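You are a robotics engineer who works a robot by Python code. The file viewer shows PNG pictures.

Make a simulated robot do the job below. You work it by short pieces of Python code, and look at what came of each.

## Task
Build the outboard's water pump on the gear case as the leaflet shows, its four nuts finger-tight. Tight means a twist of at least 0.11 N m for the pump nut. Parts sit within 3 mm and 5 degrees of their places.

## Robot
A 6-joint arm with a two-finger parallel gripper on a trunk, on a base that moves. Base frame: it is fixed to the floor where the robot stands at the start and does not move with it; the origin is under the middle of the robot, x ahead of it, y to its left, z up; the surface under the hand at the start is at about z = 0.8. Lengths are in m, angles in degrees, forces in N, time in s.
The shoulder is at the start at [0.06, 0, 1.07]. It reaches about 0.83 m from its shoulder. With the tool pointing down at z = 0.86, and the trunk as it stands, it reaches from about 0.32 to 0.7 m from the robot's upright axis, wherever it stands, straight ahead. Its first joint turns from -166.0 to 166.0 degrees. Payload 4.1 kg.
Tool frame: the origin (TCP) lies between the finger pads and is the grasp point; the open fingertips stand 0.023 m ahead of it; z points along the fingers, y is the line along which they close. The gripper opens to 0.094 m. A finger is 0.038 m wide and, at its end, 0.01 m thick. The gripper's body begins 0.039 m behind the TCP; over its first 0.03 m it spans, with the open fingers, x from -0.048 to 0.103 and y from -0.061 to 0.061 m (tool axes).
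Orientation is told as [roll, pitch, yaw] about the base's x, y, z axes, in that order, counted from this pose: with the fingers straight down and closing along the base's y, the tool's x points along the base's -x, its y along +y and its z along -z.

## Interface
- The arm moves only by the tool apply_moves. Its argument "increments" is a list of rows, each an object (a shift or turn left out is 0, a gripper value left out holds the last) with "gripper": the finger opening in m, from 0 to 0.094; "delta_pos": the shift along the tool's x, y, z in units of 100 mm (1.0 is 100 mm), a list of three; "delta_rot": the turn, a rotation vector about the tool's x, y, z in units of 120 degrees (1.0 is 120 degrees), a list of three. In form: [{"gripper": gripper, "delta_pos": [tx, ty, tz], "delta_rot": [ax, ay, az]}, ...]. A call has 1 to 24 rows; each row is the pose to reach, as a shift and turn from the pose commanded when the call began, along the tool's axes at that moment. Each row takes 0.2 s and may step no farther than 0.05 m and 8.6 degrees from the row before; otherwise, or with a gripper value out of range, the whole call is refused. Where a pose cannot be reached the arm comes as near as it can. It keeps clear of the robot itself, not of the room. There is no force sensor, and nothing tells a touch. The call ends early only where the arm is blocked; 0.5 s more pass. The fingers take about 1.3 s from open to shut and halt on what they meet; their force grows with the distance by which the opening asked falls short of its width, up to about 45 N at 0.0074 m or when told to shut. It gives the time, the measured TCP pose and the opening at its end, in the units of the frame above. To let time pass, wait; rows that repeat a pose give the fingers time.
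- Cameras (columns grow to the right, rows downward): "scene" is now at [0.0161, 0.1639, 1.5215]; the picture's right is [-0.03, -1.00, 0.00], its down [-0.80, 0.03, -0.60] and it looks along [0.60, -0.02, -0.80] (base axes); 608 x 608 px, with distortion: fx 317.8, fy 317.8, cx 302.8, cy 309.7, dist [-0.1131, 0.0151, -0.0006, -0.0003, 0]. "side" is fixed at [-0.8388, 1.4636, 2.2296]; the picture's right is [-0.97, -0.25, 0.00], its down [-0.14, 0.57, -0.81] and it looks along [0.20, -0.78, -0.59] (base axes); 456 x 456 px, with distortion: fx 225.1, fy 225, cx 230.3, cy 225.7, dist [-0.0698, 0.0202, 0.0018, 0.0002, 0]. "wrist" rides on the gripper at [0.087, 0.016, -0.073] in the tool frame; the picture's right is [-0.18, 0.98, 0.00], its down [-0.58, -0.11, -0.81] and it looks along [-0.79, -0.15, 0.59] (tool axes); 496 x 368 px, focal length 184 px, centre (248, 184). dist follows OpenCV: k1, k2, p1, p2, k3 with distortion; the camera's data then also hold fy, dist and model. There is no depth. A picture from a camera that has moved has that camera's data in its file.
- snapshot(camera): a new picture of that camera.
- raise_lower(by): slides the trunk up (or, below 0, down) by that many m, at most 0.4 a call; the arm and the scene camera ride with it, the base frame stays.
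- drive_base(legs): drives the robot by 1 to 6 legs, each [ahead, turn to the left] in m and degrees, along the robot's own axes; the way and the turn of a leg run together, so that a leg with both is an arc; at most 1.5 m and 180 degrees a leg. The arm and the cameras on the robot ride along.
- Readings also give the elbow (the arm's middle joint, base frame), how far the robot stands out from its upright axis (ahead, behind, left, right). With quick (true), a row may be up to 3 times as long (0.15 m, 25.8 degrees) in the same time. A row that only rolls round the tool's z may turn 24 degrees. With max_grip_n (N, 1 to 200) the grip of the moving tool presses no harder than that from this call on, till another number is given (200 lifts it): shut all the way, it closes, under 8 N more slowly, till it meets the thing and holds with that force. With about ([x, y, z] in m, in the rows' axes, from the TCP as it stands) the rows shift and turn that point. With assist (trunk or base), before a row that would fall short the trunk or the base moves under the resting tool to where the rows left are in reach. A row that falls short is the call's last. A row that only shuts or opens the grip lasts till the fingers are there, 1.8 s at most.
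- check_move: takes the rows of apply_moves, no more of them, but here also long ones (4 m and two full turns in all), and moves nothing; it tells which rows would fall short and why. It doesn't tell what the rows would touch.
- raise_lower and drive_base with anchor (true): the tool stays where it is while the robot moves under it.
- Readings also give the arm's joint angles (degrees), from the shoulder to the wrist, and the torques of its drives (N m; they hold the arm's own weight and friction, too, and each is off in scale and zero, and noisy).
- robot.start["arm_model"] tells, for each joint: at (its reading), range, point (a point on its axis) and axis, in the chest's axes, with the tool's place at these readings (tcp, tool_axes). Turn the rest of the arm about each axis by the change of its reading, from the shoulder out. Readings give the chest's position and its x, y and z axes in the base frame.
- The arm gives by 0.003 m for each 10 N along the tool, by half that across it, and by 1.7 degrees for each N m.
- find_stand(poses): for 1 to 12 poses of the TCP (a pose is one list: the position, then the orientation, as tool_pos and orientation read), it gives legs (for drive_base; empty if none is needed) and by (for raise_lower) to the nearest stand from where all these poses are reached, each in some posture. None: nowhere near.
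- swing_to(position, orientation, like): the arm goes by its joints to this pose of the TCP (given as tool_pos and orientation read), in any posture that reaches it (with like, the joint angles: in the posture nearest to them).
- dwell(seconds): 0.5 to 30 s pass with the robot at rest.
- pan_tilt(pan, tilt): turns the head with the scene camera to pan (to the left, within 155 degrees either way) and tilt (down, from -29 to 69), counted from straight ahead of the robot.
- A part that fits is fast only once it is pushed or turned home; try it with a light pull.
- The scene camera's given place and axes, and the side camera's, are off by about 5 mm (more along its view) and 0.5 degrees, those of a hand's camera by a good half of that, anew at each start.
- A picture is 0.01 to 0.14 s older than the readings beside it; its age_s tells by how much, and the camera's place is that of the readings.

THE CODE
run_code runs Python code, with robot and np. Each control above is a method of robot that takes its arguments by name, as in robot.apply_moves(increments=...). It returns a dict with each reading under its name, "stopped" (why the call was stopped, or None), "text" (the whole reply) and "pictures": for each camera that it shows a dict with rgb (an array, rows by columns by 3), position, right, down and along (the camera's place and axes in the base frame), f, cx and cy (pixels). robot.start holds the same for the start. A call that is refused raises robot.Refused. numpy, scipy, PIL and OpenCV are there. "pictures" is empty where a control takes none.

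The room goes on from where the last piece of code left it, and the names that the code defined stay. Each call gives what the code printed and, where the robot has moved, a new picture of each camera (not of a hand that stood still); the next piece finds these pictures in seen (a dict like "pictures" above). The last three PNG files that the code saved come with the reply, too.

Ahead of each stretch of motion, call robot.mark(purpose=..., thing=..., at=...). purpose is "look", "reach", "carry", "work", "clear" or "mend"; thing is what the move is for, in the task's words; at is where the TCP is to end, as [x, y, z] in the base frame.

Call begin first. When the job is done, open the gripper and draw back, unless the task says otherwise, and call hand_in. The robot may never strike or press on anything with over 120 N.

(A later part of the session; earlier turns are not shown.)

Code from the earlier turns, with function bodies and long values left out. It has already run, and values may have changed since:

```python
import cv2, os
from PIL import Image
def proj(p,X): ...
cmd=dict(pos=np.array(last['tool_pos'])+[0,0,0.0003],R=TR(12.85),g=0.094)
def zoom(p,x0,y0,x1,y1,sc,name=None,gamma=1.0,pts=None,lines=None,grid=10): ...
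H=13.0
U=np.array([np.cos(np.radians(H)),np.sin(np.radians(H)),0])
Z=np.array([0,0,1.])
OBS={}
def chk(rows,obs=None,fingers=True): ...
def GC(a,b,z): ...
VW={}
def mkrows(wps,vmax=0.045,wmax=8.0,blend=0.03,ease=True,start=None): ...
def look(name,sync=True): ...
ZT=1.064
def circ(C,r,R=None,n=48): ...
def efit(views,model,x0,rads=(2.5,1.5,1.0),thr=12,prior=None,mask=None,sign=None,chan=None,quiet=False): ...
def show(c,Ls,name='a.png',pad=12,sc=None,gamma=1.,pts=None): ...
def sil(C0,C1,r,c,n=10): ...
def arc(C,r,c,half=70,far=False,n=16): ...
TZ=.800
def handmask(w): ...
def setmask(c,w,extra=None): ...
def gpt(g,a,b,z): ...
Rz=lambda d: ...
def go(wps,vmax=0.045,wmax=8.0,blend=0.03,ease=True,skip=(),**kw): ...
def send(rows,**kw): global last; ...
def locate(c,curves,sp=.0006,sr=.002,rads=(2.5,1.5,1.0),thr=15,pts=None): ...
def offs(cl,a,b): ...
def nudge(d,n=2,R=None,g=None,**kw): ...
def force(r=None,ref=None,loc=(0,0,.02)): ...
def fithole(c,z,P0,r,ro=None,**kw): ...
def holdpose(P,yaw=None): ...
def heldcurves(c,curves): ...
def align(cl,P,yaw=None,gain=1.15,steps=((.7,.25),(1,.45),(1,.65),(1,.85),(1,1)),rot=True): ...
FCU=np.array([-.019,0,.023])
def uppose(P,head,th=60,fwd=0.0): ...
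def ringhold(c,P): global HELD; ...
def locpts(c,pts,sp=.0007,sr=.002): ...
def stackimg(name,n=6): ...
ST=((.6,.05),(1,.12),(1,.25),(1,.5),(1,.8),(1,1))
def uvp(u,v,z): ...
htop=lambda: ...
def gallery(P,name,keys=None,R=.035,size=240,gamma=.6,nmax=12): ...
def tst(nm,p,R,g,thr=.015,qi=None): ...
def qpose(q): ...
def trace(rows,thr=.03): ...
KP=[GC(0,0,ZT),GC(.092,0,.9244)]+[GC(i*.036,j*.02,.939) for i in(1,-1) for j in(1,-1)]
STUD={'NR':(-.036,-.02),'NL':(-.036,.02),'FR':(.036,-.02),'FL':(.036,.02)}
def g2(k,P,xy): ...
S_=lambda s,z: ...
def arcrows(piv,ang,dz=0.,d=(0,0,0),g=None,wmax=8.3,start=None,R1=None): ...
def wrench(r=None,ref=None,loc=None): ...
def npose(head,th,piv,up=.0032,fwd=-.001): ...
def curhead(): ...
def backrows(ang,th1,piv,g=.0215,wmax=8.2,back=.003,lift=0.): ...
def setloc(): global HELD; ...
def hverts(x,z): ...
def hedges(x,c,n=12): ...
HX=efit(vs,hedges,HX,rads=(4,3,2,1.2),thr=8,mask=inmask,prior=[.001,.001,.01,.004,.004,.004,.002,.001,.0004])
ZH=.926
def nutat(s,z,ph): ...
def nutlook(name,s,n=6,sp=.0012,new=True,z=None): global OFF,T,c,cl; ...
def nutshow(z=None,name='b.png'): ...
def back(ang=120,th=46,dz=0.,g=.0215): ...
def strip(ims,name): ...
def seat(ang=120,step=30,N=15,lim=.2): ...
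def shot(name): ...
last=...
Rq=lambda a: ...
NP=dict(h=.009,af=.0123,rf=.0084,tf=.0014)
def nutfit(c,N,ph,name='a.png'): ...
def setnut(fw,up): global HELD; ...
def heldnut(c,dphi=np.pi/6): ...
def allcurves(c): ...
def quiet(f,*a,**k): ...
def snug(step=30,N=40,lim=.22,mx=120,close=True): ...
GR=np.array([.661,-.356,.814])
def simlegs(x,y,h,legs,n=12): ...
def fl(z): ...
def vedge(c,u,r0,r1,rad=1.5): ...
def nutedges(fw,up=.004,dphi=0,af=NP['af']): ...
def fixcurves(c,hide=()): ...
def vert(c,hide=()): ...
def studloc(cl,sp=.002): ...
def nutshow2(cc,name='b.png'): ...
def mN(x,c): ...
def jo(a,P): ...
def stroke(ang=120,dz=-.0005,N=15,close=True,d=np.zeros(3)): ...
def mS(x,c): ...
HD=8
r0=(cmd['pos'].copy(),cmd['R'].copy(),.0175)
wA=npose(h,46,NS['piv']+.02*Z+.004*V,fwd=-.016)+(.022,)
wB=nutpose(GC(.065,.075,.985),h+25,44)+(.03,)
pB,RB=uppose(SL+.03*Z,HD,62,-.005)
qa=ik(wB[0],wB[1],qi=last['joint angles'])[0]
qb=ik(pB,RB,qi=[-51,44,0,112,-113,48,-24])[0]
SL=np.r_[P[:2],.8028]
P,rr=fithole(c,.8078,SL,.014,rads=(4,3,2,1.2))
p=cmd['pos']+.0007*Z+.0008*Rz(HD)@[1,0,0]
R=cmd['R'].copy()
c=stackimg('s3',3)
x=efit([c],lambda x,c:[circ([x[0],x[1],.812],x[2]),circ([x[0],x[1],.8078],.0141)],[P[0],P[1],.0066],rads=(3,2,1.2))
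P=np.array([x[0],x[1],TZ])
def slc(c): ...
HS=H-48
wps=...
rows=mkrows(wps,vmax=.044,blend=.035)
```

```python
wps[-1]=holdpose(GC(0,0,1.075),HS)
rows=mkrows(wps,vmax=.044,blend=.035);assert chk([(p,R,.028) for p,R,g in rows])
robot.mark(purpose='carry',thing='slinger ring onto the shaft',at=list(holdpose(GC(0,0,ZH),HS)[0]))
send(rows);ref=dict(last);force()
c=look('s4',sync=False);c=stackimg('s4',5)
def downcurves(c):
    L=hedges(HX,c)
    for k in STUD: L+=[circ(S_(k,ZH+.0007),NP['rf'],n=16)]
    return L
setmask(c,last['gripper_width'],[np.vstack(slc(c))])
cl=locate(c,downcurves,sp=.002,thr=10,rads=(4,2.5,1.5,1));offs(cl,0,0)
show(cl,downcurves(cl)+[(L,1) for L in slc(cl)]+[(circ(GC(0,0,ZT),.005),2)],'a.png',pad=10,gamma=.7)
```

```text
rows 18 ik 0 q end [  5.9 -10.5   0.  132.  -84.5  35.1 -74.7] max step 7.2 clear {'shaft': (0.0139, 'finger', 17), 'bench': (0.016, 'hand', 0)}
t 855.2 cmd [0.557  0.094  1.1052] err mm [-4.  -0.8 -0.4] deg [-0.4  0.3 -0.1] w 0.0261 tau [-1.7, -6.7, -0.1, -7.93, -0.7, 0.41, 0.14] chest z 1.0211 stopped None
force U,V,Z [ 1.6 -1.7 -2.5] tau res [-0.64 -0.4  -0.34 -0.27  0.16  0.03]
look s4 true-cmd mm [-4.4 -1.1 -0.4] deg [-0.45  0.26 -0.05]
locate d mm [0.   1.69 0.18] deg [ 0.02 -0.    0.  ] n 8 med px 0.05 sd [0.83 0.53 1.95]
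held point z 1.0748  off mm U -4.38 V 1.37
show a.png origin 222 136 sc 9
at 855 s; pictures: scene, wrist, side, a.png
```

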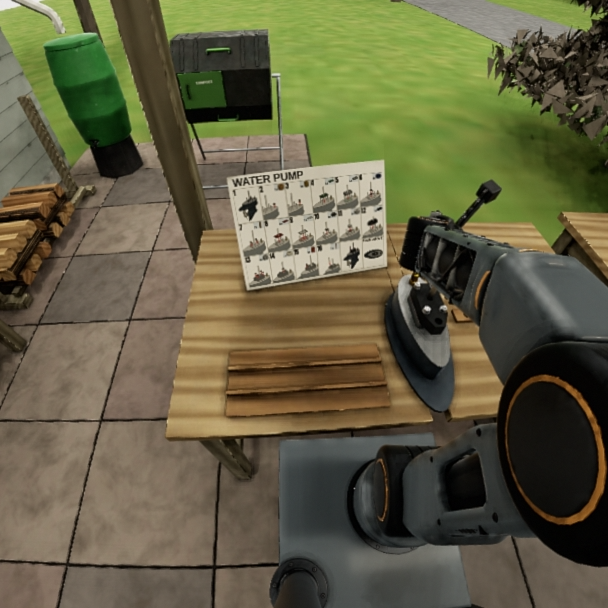

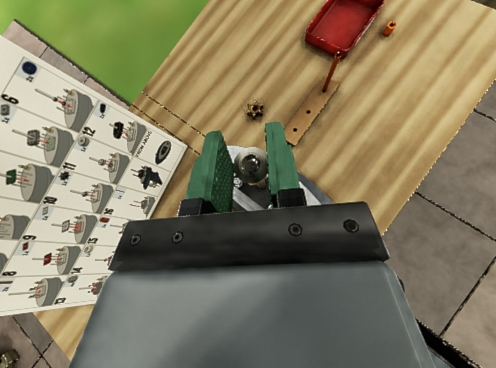

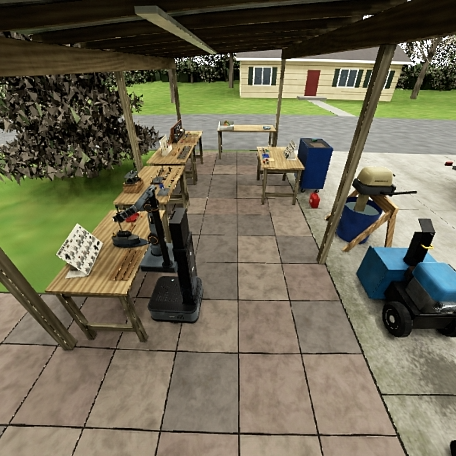

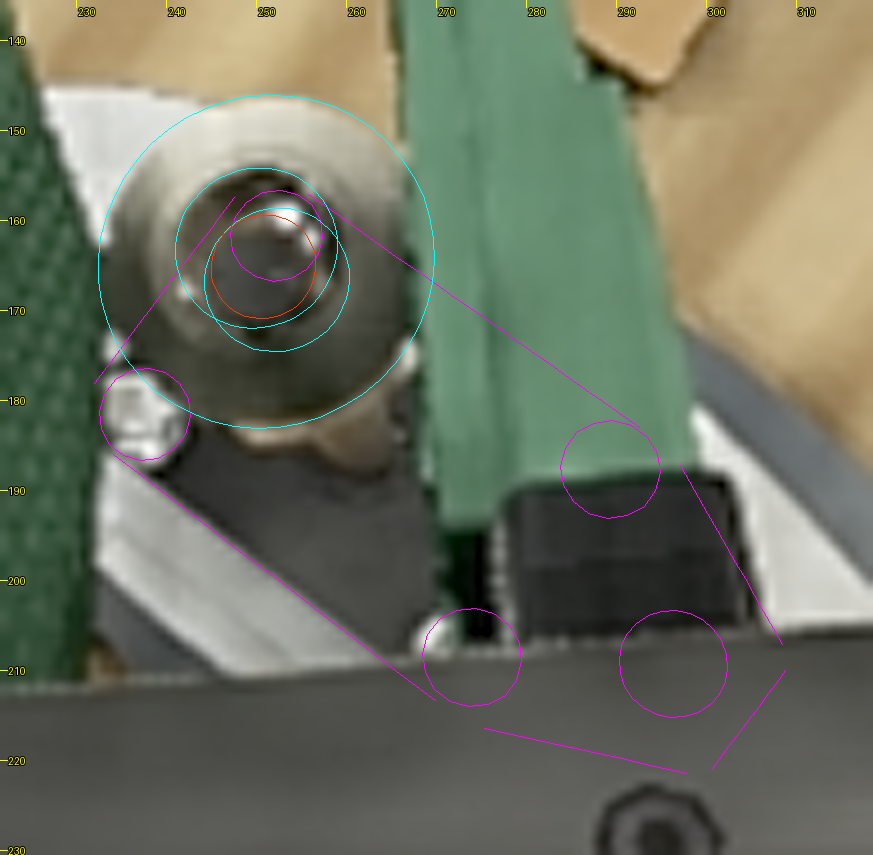

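```python
print(KP,ST)
zoom(c,225,40,345,160,8,'a.png',pts=np.atleast_2d(proj(cl,np.array(list(KP.values())))) if isinstance(KP,dict) else None)
zoom(c,228,142,280,194,17,'b.png',gamma=.6,lines=[(proj(cl,circ(GC(0,0,ZT),.0045)),2),(proj(cl,circ(GC(0,0,ZT-.0015),.006)),3)]+[(proj(cl,L),0) for L in sil(GC(0,0,ZH),GC(0,0,1.06),.006,cl)+[circ(GC(0,0,ZH),.006)]])
```

```text
[array([0.5663, 0.0874, 1.064 ]), array([0.6561, 0.1075, 0.9244]), array([0.597 , 0.1148, 0.939 ]), array([0.6058, 0.0758, 0.939 ]), array([0.5268, 0.099 , 0.939 ]), array([0.5355, 0.06  , 0.939 ])] ((0.6, 0.05), (1, 0.12), (1, 0.25), (1, 0.5), (1, 0.8), (1, 1))
at 855 s; pictures: a.png, b.png
```

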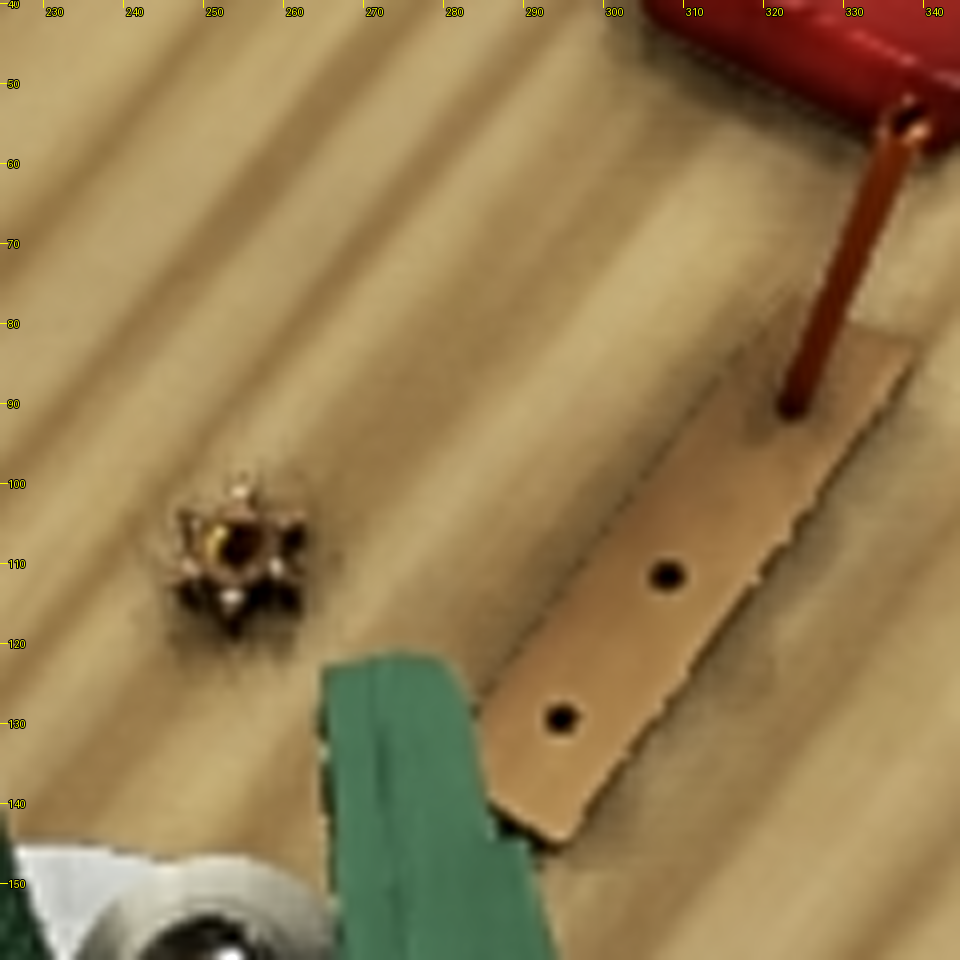

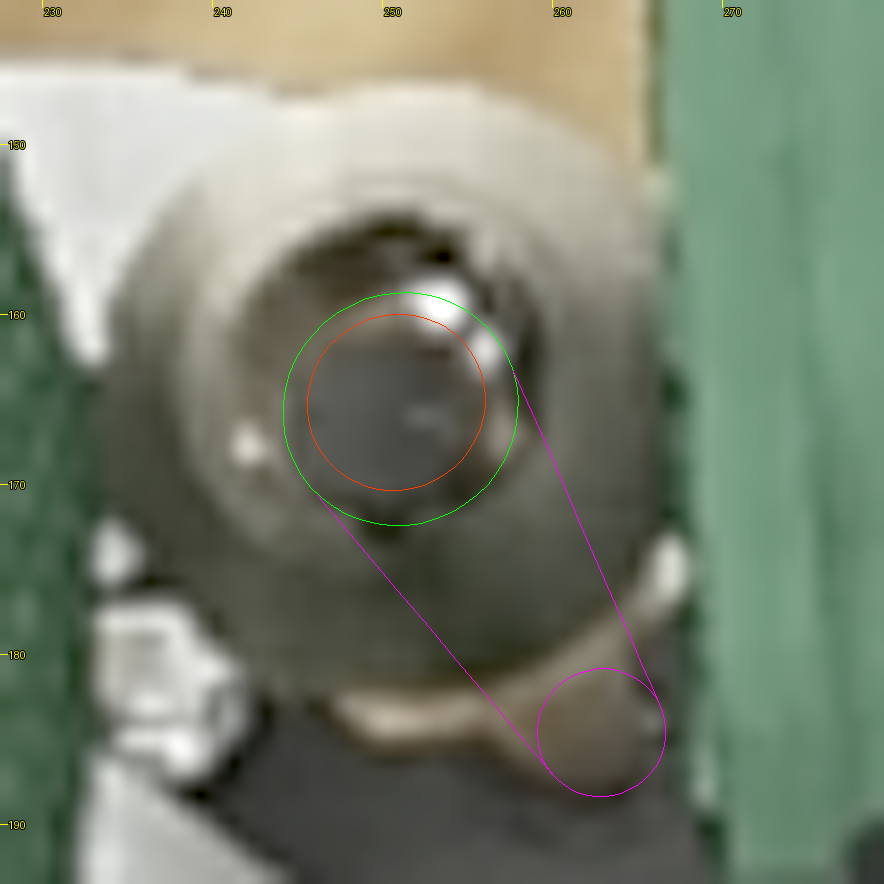

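```python
cl=locpts(c,[(KP[0],(250.5,166.0)),(GC(0,0,ZH),(262.7,184.5))],sp=.0015);T=offs(cl,0,0)
align(cl,GC(0,0,1.0665),rot=False,gain=1.0,steps=((.6,.1),(1,.3),(1,.7),(1,1)));force(ref=ref)
c=look('s5',sync=False);c=stackimg('s5',5);offs(c,0,0)
def shshow(cc): zoom(cc,228,142,280,194,17,'b.png',gamma=.6,lines=[(proj(cc,circ(GC(0,0,ZT),.0045)),2),(proj(cc,circ(GC(0,0,ZT-.0015),.006)),3)]+[(proj(cc,L),0) for L in sil(GC(0,0,ZH),GC(0,0,1.06),.006,cc)+[circ(GC(0,0,ZH),.006)]]+[(proj(cc,slc(cc)[k]),1) for k in(1,)])
shshow(c);print(proj(c,KP[0]))
```

```text
locpts d mm [0.17 1.09 0.58] deg [0.06 0.06 0.  ] res px [-0.  -0.2 -0.   0.3]
held point z 1.0752  off mm U -4.37 V 0.78
t 856.4 cmd [0.5572 0.0943 1.0967] err mm [-0.7 -0.4 -1.2] deg [-0.4  0.3 -0.2] w 0.0261 tau [-0.69, -6.92, 0.03, -7.48, -0.71, 0.28, 0.16] chest z 1.0211 stopped None
force U,V,Z [-3.4  3.3  2.5] tau res [ 1.01  0.18  0.35 -0.02 -0.17  0.02]
look s5 true-cmd mm [-0.6 -0.8 -1. ] deg [-0.44  0.31 -0.16]
held point z 1.0655  off mm U -0.82 V -0.68
[251.2016 167.1458]
at 856 s; pictures: scene, wrist, side, b.png
```

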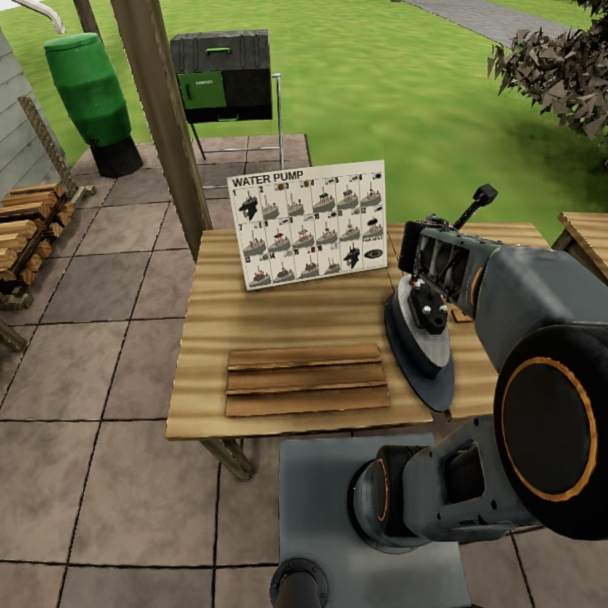

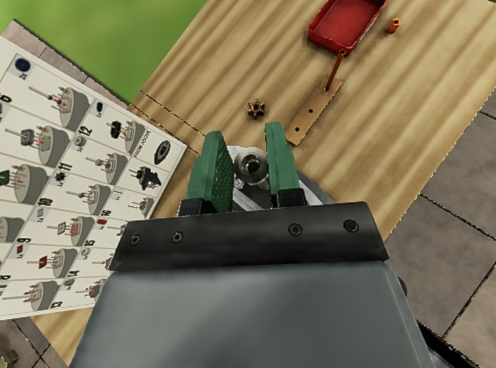

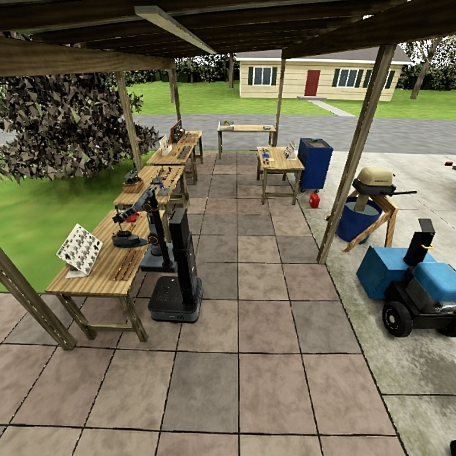

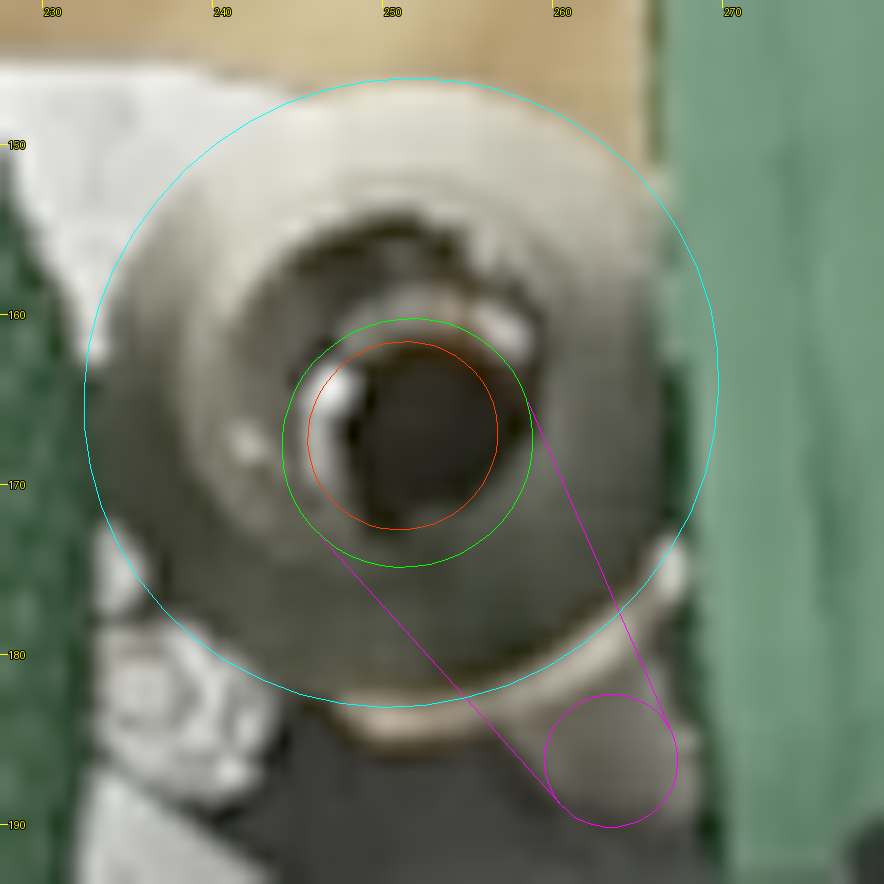

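```python
cl=locpts(c,[(KP[0],(252.8,167.2))],sp=.0015);T=offs(cl,0,0);ref=dict(last);force()
d=GC(0,0,T[2])-T
nudge(d*.7-.009*Z,4);force(ref=ref);force()
c=look('s6',sync=False);offs(c,0,0);shshow(c)
```

```text
locpts d mm [0.83 0.9  0.17] deg [ 0. -0.  0.] res px [-0. -0.]
held point z 1.0657  off mm U 0.20 V 0.02
force U,V,Z [-2.   1.7  0.1] tau res [ 0.37 -0.22  0.01 -0.29 -0.01  0.05]
t 857.4 cmd [0.5571 0.0942 1.0877] err mm [ 0.  -0.6 -2.3] deg [-0.5  0.2  0. ] w 0.0261 tau [-1.38, -7.06, 0.19, -7.6, -0.6, 0.41, 0.1] chest z 1.0211 stopped None
force U,V,Z [ 2.3 -2.3 -1.4] tau res [-0.69  0.06 -0.22  0.1   0.09 -0.06]
force U,V,Z [ 0.3 -0.6 -1.3] tau res [-0.32 -0.16 -0.21 -0.19  0.07 -0.01]
look s6 true-cmd mm [ 0.2 -0.3 -1.4] deg [-0.5   0.24 -0.01]
held point z 1.0561  off mm U 0.02 V -0.44
at 857 s; pictures: scene, wrist, side, b.png
```

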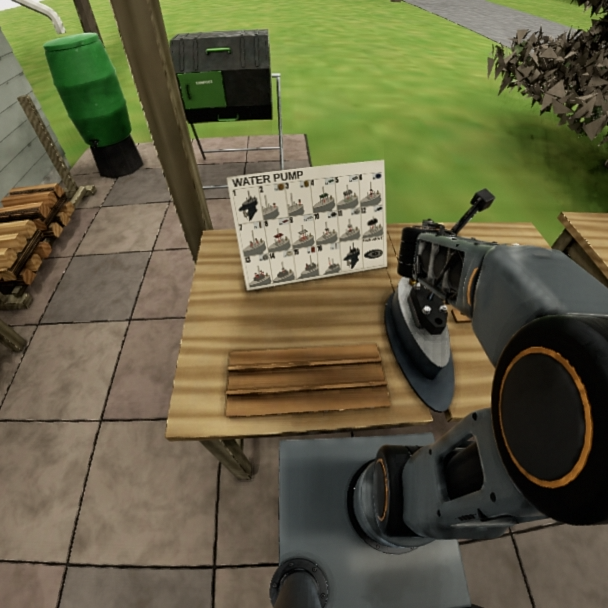

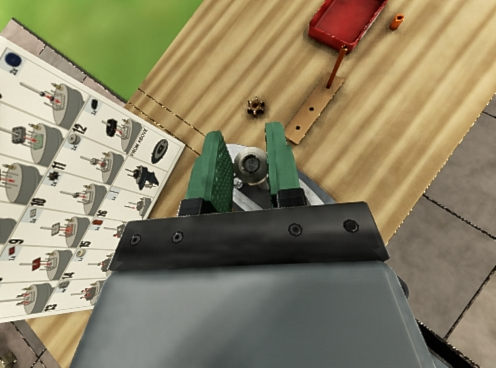

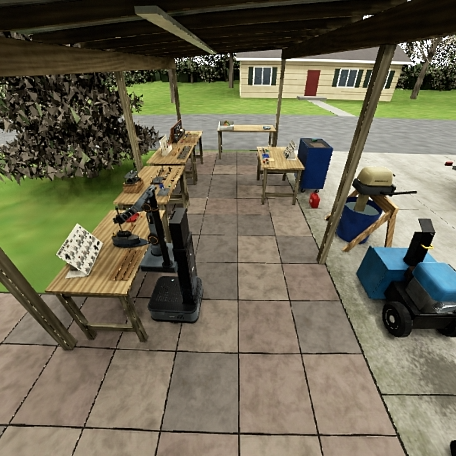

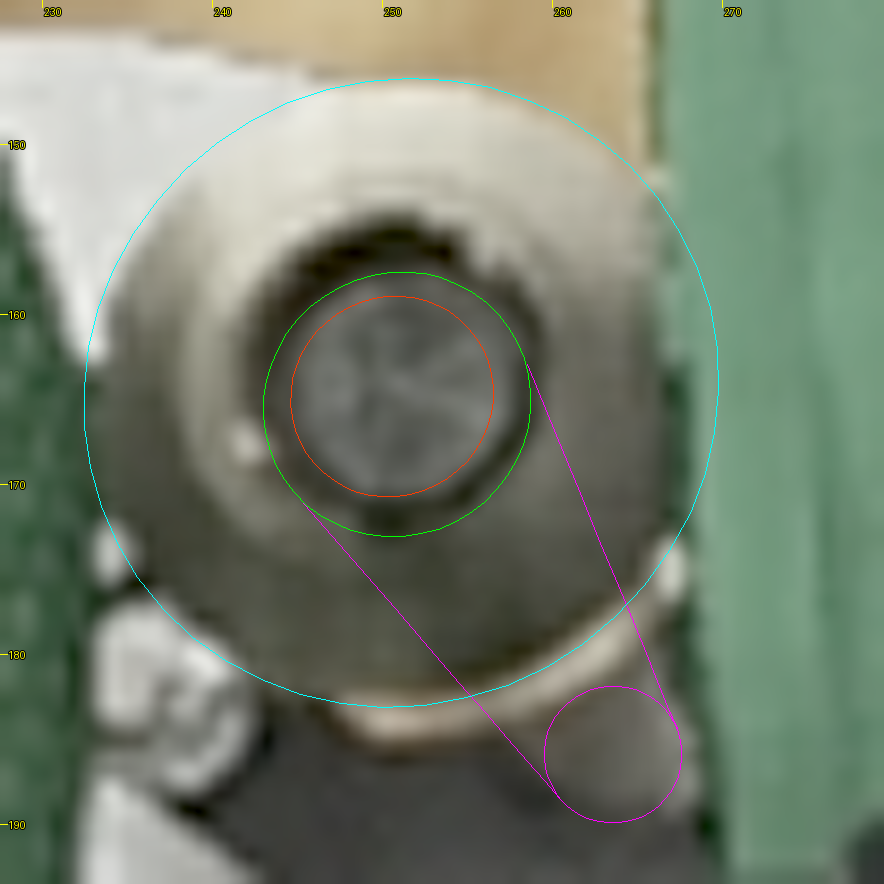

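```python
go([(cmd['pos']+(.936-1.0565)*Z,None)],vmax=.022);force();ref=dict(last)
c=look('s7',sync=False);c=stackimg('s7',4);setmask(c,last['gripper_width'],[np.vstack(slc(c))])
cl=locate(c,downcurves,sp=.002,thr=10,rads=(4,2.5,1.5,1));offs(cl,0,0)
show(cl,downcurves(cl)+[(L,1) for L in slc(cl)]+[(circ(GC(0,0,ZT),.005),2)],'a.png',pad=10,gamma=.7)
```

```text
rows 10 ik 0 q end [   5.8    8.9    0.   140.9 -120.5   41.7  -29.7] max step 6.9 clear {'shaft': (0.0073, 'finger', 1), 'studs': (0.0141, 'finger', 9), 'stack': (0.0138, 'finger', 9), 'nuts': (0.012, 'finger', 9)}
t 859.6 cmd [0.5571 0.0942 0.9672] err mm [ 0.6 -0.6 -2.7] deg [-0.5  0.2  0. ] w 0.0261 tau [-1.29, -10.8, -0.18, -5.45, -0.27, 0.93, 0.03] chest z 1.0211 stopped None
force U,V,Z [ 1.8 -1.3 -2. ] tau res [-0.23 -0.46  0.17 -0.03  0.2  -0.08]
look s7 true-cmd mm [ 0.7 -0.6 -1.9] deg [-0.44  0.24 -0.04]
locate d mm [2.43 1.55 2.67] deg [-0.   -0.01  0.01] n 18 med px 0.21 sd [0.53 0.34 0.99]
held point z 0.9378  off mm U 3.16 V 0.16
show a.png origin 81 0 sc 3
at 860 s; pictures: scene, wrist, side, a.png
```

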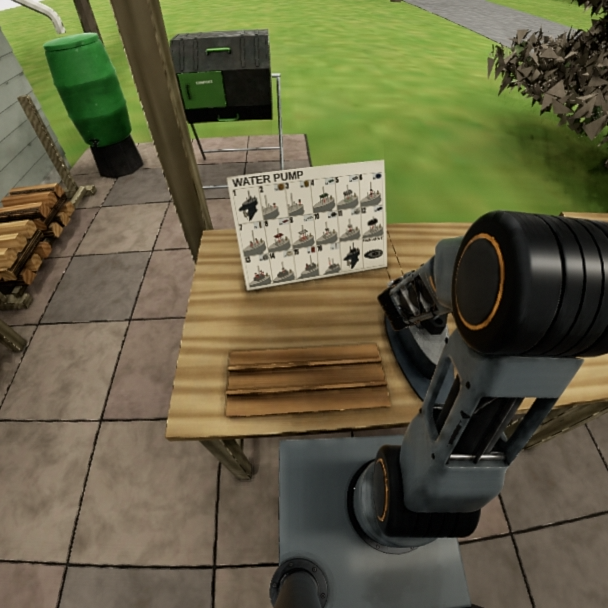

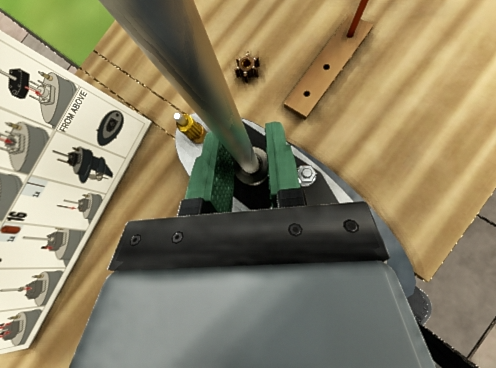

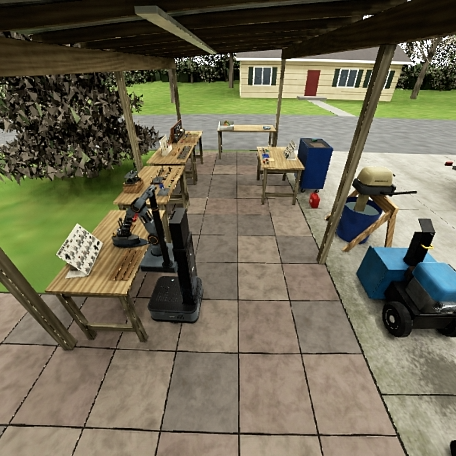

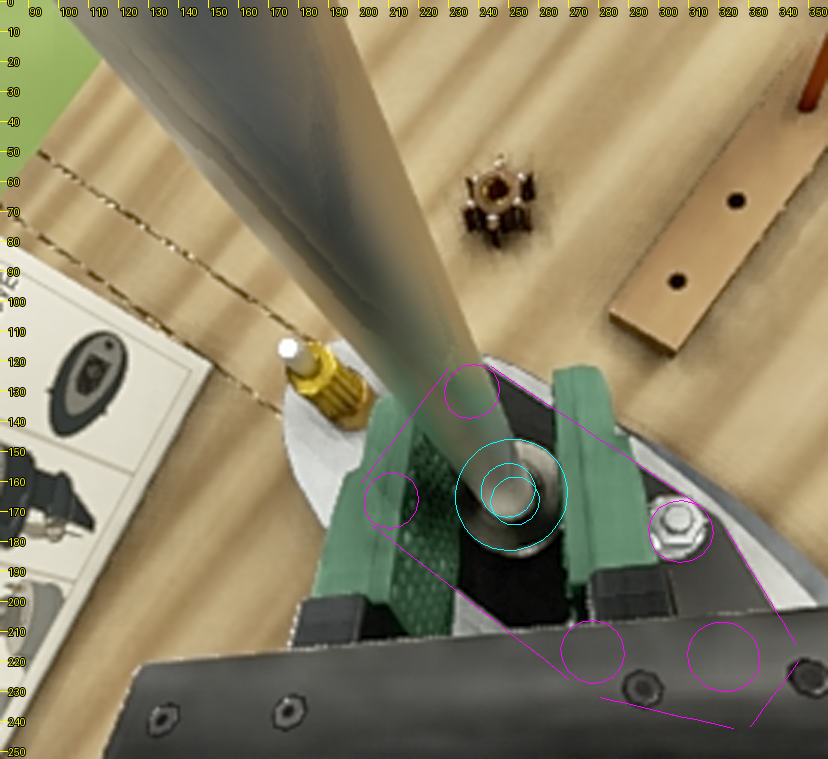

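```python
nudge(-.006*Z,3);F=force(ref=ref);print(htop())
for i in range(5):
    if F[2]>7: break
    nudge(-.002*Z,2);F=force(ref=ref);print('   ring bottom',htop())
c=look('s8',sync=False);offs(c,0,0)
show(c,slc(c),'a.png',pad=25,gamma=.6)
```

```text
t 860.5 cmd [0.5571 0.0942 0.9612] err mm [-0.1 -0.6 -2.1] deg [-0.4  0.3 -0.2] w 0.0261 tau [-0.99, -9.97, 0.02, -5.38, -0.41, 1.06, 0.11] chest z 1.0211 stopped None
force U,V,Z [-1.5  1.5  0.8] tau res [ 0.3   1.04 -0.03 -0.15  0.12  0.08]
[0.5661 0.0867 0.9289]
t 861.1 cmd [0.5571 0.0942 0.9592] err mm [-0.2 -0.4 -1.4] deg [-0.4  0.3 -0.2] w 0.0261 tau [-1.51, -10.29, -0.08, -5.21, -0.45, 1.03, 0.14] chest z 1.0211 stopped None
force U,V,Z [-0.5 -0.3 -0.2] tau res [-0.22  0.79  0.12 -0.19  0.09  0.11]
   ring bottom [0.566  0.0869 0.9276]
t 861.8 cmd [0.5571 0.0942 0.9572] err mm [ 0.6 -0.2 -2. ] deg [-0.4  0.2 -0.1] w 0.0261 tau [-1.17, -8.96, -0.09, -4.86, -0.37, 0.75, 0.13] chest z 1.0212 stopped None
force U,V,Z [-2.2  1.4  2.9] tau res [ 0.12  2.21  0.42 -0.12 -0.2   0.1 ]
   ring bottom [0.5668 0.0871 0.925 ]
t 862.4 cmd [0.5571 0.0942 0.9552] err mm [ 0.5 -0.2 -0.1] deg [-0.5 -0.  -0.1] w 0.0261 tau [-1.73, -6.59, -0.05, -3.14, -0.08, -0.13, 0.08] chest z 1.023 stopped None
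force U,V,Z [-1.5 -0.1  7.6] tau res [-0.44  4.6   2.13  0.17 -1.08  0.05]
   ring bottom [0.5668 0.0871 0.925 ]
look s8 true-cmd mm [ 0.3 -1.2  0.7] deg [-0.44  0.   -0.12]
held point z 0.9258  off mm U 0.06 V -1.28
show a.png origin 207 121 sc 10
at 862 s; pictures: scene, wrist, side, a.png
```

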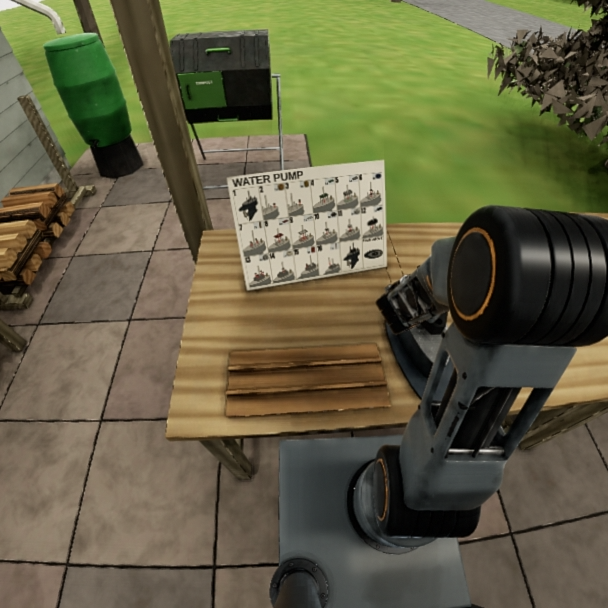

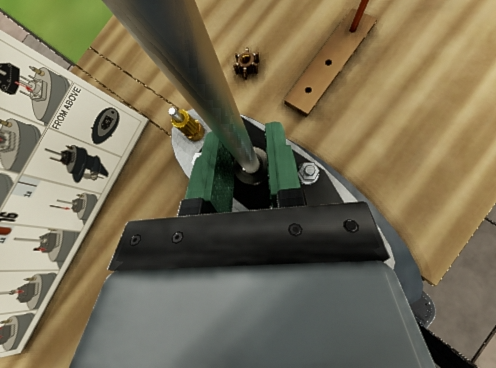

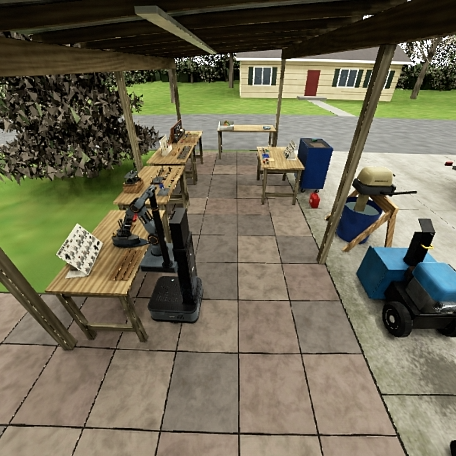

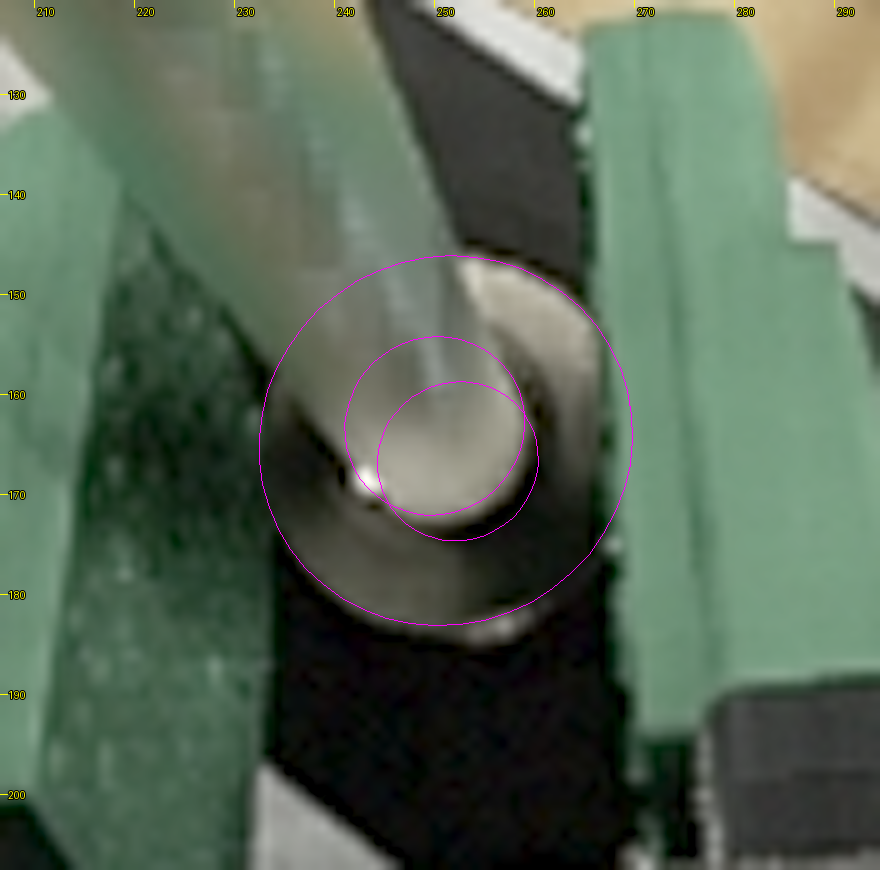

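```python
gallery(GR,'a.png',R=.022,nmax=8)
gallery(np.array([.653,-.159,.86]),'b.png',R=.07,nmax=8)
LP=lambda s_,t_:None
a=np.rot90(VW['nr1']['cal']['rgb'],2);zoom(a,365,115,496,275,6,'c.png',gamma=.9)
```

```text
at 862 s; pictures: a.png, b.png, c.png
```

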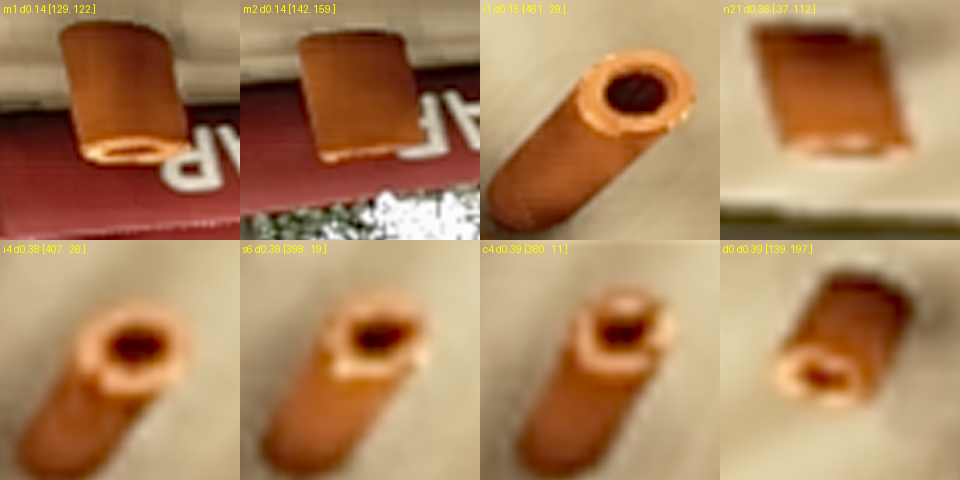

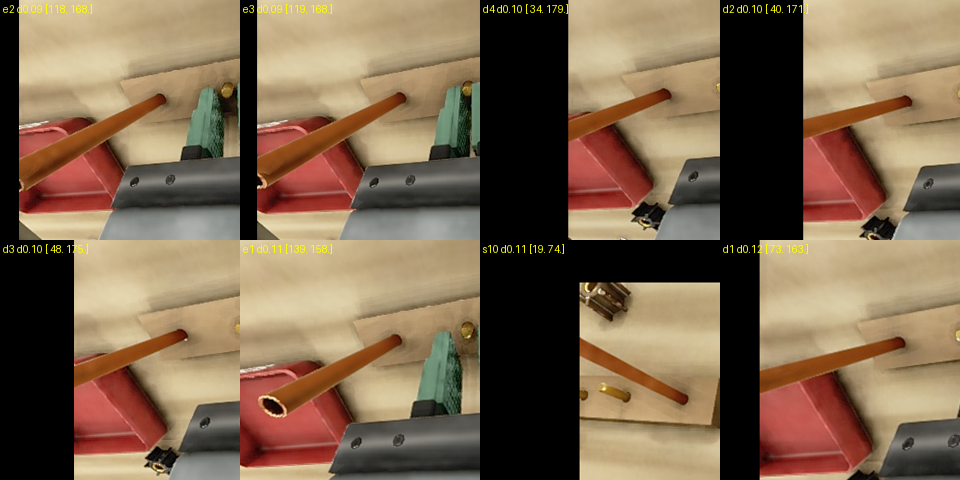

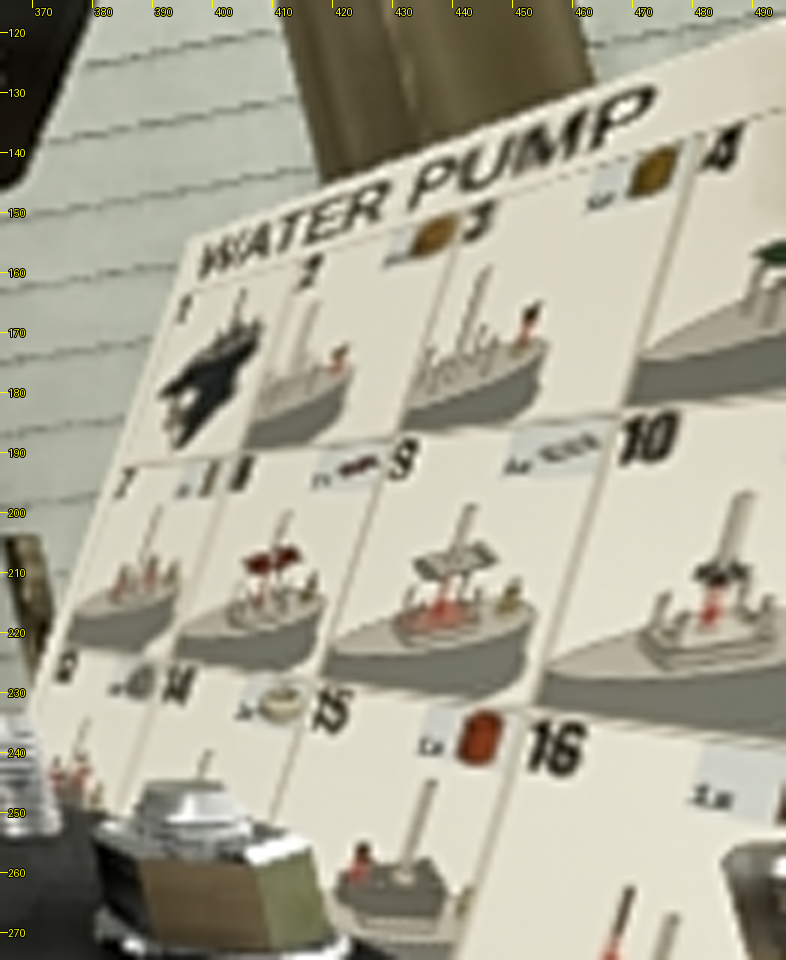

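```python
vs=[VW[k]['cal'] for k in('m1','m2','i1')]
def mG(x,c):
    C=np.array([x[0],x[1],0]);return sil(C+(TZ+.002)*Z,C+(TZ+x[3]-.002)*Z,x[2],c,8)+[arc(C+(TZ+x[3])*Z,x[2],c,70,far=True),arc(C+TZ*Z,x[2],c,70)]
xg=efit(vs,mG,[.661,-.356,.0085,.022],rads=(5,3,2,1.5),thr=10)
C=np.array([xg[0],xg[1],TZ]);ims=[]
for cc in vs: ims.append(show(cc,[circ(C,xg[2]),circ(C+xg[3]*Z,xg[2]),(circ(C+xg[3]*Z,.005),1)],None,pad=8,sc=9))
I=Image.new('RGB',(sum(i.width for i in ims),max(i.height for i in ims)));x=0
for i in ims: I.paste(i,(x,0));x+=i.width
I.save('a.png')
# closest views of the lower right panels of the leaflet
A=np.array([.614,.555,.8]);B=np.array([.767,.168,.8]);Lp=OBS['leaflet'][0];up_=Lp[Lp[:,2].argmax()];e1=(B-A)/np.linalg.norm(B-A);e2=up_-A;e2-=e1*(e2@e1);e2/=np.linalg.norm(e2)
def panel(k,s0,s1,t0,t1,ppm=4000):
    cc=VW[k]['cal'];S,T_=np.meshgrid(np.arange(s0,s1,1/ppm),np.arange(t1,t0,-1/ppm));P=A+S.reshape(-1,1)*e1+T_.reshape(-1,1)*e2;uv=proj(cc,P).reshape(*S.shape,2).astype(np.float32)
    return Image.fromarray(np.clip(cv2.remap(cc['rgb'].astype(np.float32),uv[...,0],uv[...,1],cv2.INTER_CUBIC),0,255).astype(np.uint8))
P16=A+.243*e1+.04*e2;out=[]
for k,w in VW.items():
    cc=w.get('cal') if isinstance(w,dict) else None
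    if cc is None: continue
    d=(P16-cc['position'])@cc['along']
    if d<.03: continue
    uv=proj(cc,P16)
    if 15<uv[0]<480 and 15<uv[1]<355 and handmask(.03)[int(uv[1]),int(uv[0])]==0: out.append((round(np.linalg.norm(proj(cc,P16+.01*e1)-uv)*np.linalg.norm(proj(cc,P16+.01*e2)-uv)),k))
out.sort(reverse=True);print(out[:8])
I=Image.new('RGB',(2*600,2*380))
for i,(_,k) in enumerate(out[:4]): I.paste(panel(k,.2,.35,-.005,.09),((i%2)*600,(i//2)*380))
I.save('b.png')
```

```text
fit [0.66061, -0.35481, 0.00855, 0.01999] n 129 med px 0.35 sd mm [0.08 0.07 0.05 0.06]
show None origin 105 90 sc 9
show None origin 119 130 sc 9
show None origin 428 6 sc 9
[(228, 'h2'), (138, 'h1'), (122, 'd8'), (122, 'd7'), (110, 'sl1'), (107, 'd6'), (94, 'sl0'), (87, 'nr10')]
at 862 s; pictures: a.png, b.png
```

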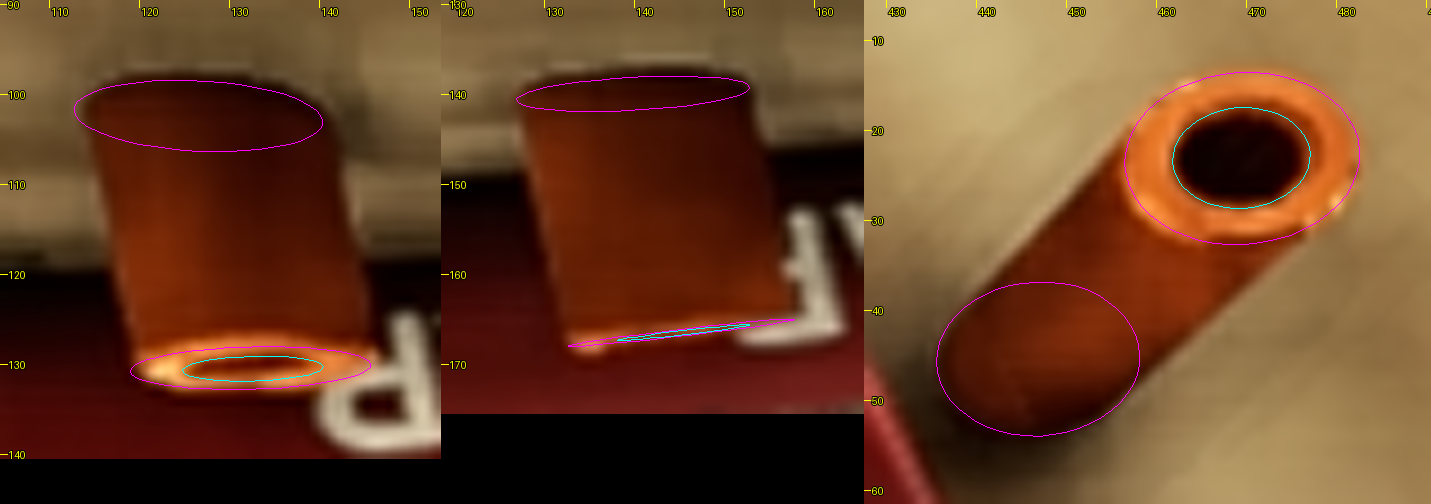

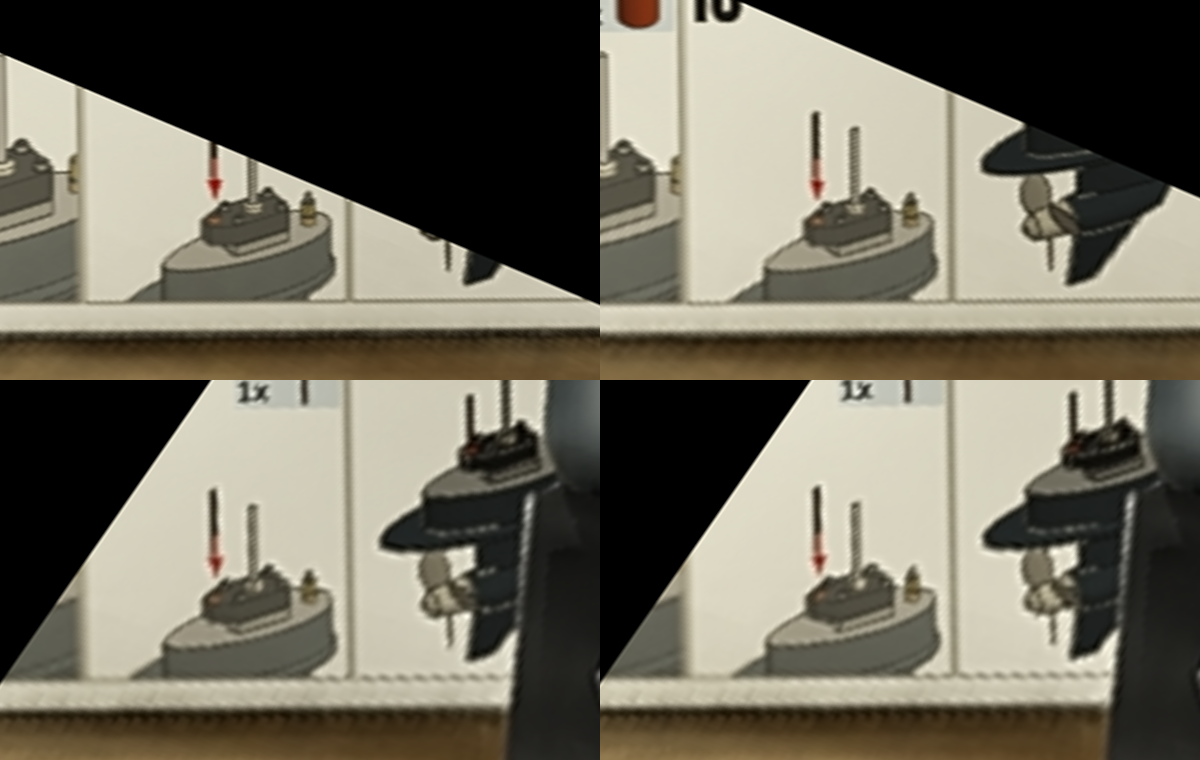

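```python
GR=np.array([.6606,-.3548,.8125]);NOSE=gpt(hverts(HX,ZH)[1],HX[6],0,ZH);print(NOSE)
OBS['grom']=(np.array([[.6606,-.3548,z] for z in(.805,.812)]),.0085);OBS['sling']=(np.vstack([circ(GC(0,0,.934),.014,n=16),circ(GC(0,0,.938),.009,n=12)]),0)
for th in(62,50):
    print('th',th)
    for hh in(-85,-75,-45,-35,-20): tst('gr %d'%hh,*uppose(GR,H+hh,th,-.001),.03)
    for hh in(-75,-60,-48,0,15,30): tst('nose %d'%hh,*uppose(NOSE+.0015*Z,H+hh,th,-.001),.023)
for hh in(-70,-55,-40,-20,0): tst('tube %d'%hh,*uppose(np.array([.653,-.159,.888]),H+hh,15,-.018),.02);tst('tubein %d'%hh,*uppose(NOSE+.07*Z,H+hh,15,-.018),.02)
```

```text
[0.5043 0.0742 0.926 ]
th 62
  gr -85       [  48.2   66.7    0.    63.6 -102.    31.4  -57.7] 0.0 {'tube': (-0.0037, 'wrist'), 'tray': (0.0053, 'rail'), 'grom': (0.0065, 'finger'), 'bench': (0.0125, 'hand')}
  gr -75       [  50.8   64.1    0.    69.1 -122.2   23.7  -44.4] 0.0 {'tray': (0.0141, 'rail'), 'grom': (0.0065, 'finger'), 'bench': (0.0125, 'hand')}
  gr -45       [ 59.6  63.2   0.   70.8 135.7  20.7  34.7] 0.0 {'grom': (0.0065, 'finger'), 'bench': (0.0125, 'hand')}
  gr -35       [ 62.4  65.2   0.   66.7 111.3  27.3  51.8] 0.0 {'grom': (0.0065, 'finger'), 'bench': (0.0125, 'hand')}
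  gr -20       [65.7 70.8  0.  55.1 87.4 40.5 66.4] 0.0 {'grom': (0.0065, 'finger'), 'bench': (0.0125, 'hand')}
  nose -75     [ -2.3  12.1   0.  140.6 -88.5  58.9 -31.3] 0.0 {'studs': (0.0045, 'finger'), 'stack': (0.0018, 'finger'), 'nuts': (0.002, 'finger')}
  nose -60     [   1.3    7.6    0.   147.  -106.6   51.   -28.1] 6.3 {'studs': (0.0079, 'finger'), 'stack': (0.0018, 'finger'), 'nuts': (0.0041, 'finger')}
  nose -48     [   6.3    6.4    0.   147.  -121.2   43.5  -27.1] 30.2 {'studs': (0.008, 'finger'), 'stack': (0.0018, 'finger'), 'nuts': (0.0041, 'finger')}
  nose 0       [  43.5    6.8    0.   147.   -63.5  -45.8 -152.2] 24.1 {'stack': (0.0018, 'finger'), 'nuts': (0.0147, 'finger')}
  nose 15      [ 48.7   9.    0.  145.2  99.1  54.3  29.1] 0.0 {'studs': (0.0116, 'finger'), 'stack': (0.0018, 'finger'), 'nuts': (0.0099, 'finger')}
  nose 30      [ 51.2  14.4   0.  137.   81.7  62.3  32.5] 0.0 {'studs': (0.0088, 'finger'), 'stack': (0.0018, 'finger'), 'nuts': (0.0062, 'finger')}
th 50
  gr -85       [ 49.7  67.3   0.   56.  -66.2  27.7 -93.3] 0.0 {'grom': (0.0065, 'finger'), 'bench': (0.0125, 'hand')}
  gr -75       [ 51.8  64.7   0.   61.2 -69.9  17.5 -96.7] 0.0 {'grom': (0.0065, 'finger'), 'bench': (0.0125, 'hand')}
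  gr -45       [ 58.9  63.9   0.   62.8  70.2  12.6 100.2] 0.0 {'tray': (0.0143, 'finger'), 'grom': (0.0065, 'finger'), 'bench': (0.0125, 'hand')}
  gr -35       [61.1 65.8  0.  58.9 68.4 22.5 94.6] 0.0 {'grom': (0.0065, 'finger'), 'bench': (0.0125, 'hand')}
  gr -20       [63.9 71.4  0.  47.8 61.3 38.5 91.8] 0.0 {'grom': (0.0065, 'finger'), 'bench': (0.0125, 'hand')}
  nose -75     [  2.7   7.2   0.  138.4 -78.   47.7 -46.1] 0.0 {'studs': (0.0041, 'finger'), 'stack': (0.0018, 'finger'), 'nuts': (0.0021, 'finger')}
  nose -60     [  6.3   2.4   0.  144.6 -94.3  37.3 -45.1] 0.0 {'studs': (0.0079, 'finger'), 'stack': (0.0018, 'finger'), 'nuts': (0.0041, 'finger')}
  nose -48     [  11.1   -0.1    0.   147.  -110.    28.3  -42.8] 7.0 {'studs': (0.008, 'finger'), 'stack': (0.0018, 'finger'), 'nuts': (0.0038, 'finger')}
  nose 0       [  38.5    0.2    0.   147.   -74.1  -30.9 -136.9] 2.6 {'studs': (0.0114, 'finger'), 'stack': (0.0018, 'finger'), 'nuts': (0.011, 'finger')}
  nose 15      [ 43.7   4.4   0.  142.2  86.8  41.8  45.9] 0.0 {'studs': (0.0078, 'finger'), 'stack': (0.0018, 'finger'), 'nuts': (0.0069, 'finger')}
  nose 30      [ 46.3   9.4   0.  135.4  72.3  51.8  45.7] 0.0 {'studs': (0.0069, 'finger'), 'stack': (0.0018, 'finger'), 'nuts': (0.005, 'finger')}
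  tube -70     [  40.7   43.7    0.    76.4   -9.5   46.9 -146.6] 0.0 {'tube': (0.005, 'finger')}
  tubein -70   [  17.9   -2.     0.   123.   -15.    50.4 -120.7] 0.0 {'shaft': (0.0128, 'rail')}
  tube -55     [  42.    42.8    0.    77.9   -4.2   44.6 -166. ] 0.0 {'tube': (0.005, 'finger')}
  tubein -55   [  19.6   -3.6    0.   124.7  -11.4   46.9 -139.3] 0.0 {}
  tube -40     [ 43.9  42.7   0.   78.3   3.1  44.1 172. ] 5.0 {'tube': (0.005, 'finger')}
  tubein -40   [  21.8   -4.6    0.   125.8   -6.1   44.6 -159.6] 0.0 {}
  tube -20     [ 45.2  43.6   0.   76.6   9.2  46.7 147.6] 0.0 {'tube': (0.005, 'finger')}
  tubein -20   [ 25.   -4.9   0.  126.    2.4  44.  171.9] 0.0 {}
  tube 0       [ 46.7  45.7   0.   72.9  14.1  52.2 123.9] 0.0 {'tube': (0.005, 'finger')}
  tubein 0     [ 28.   -3.9   0.  125.   10.2  46.3 144.1] 0.0 {}
at 862 s; pictures: none, as the robot has not moved
```

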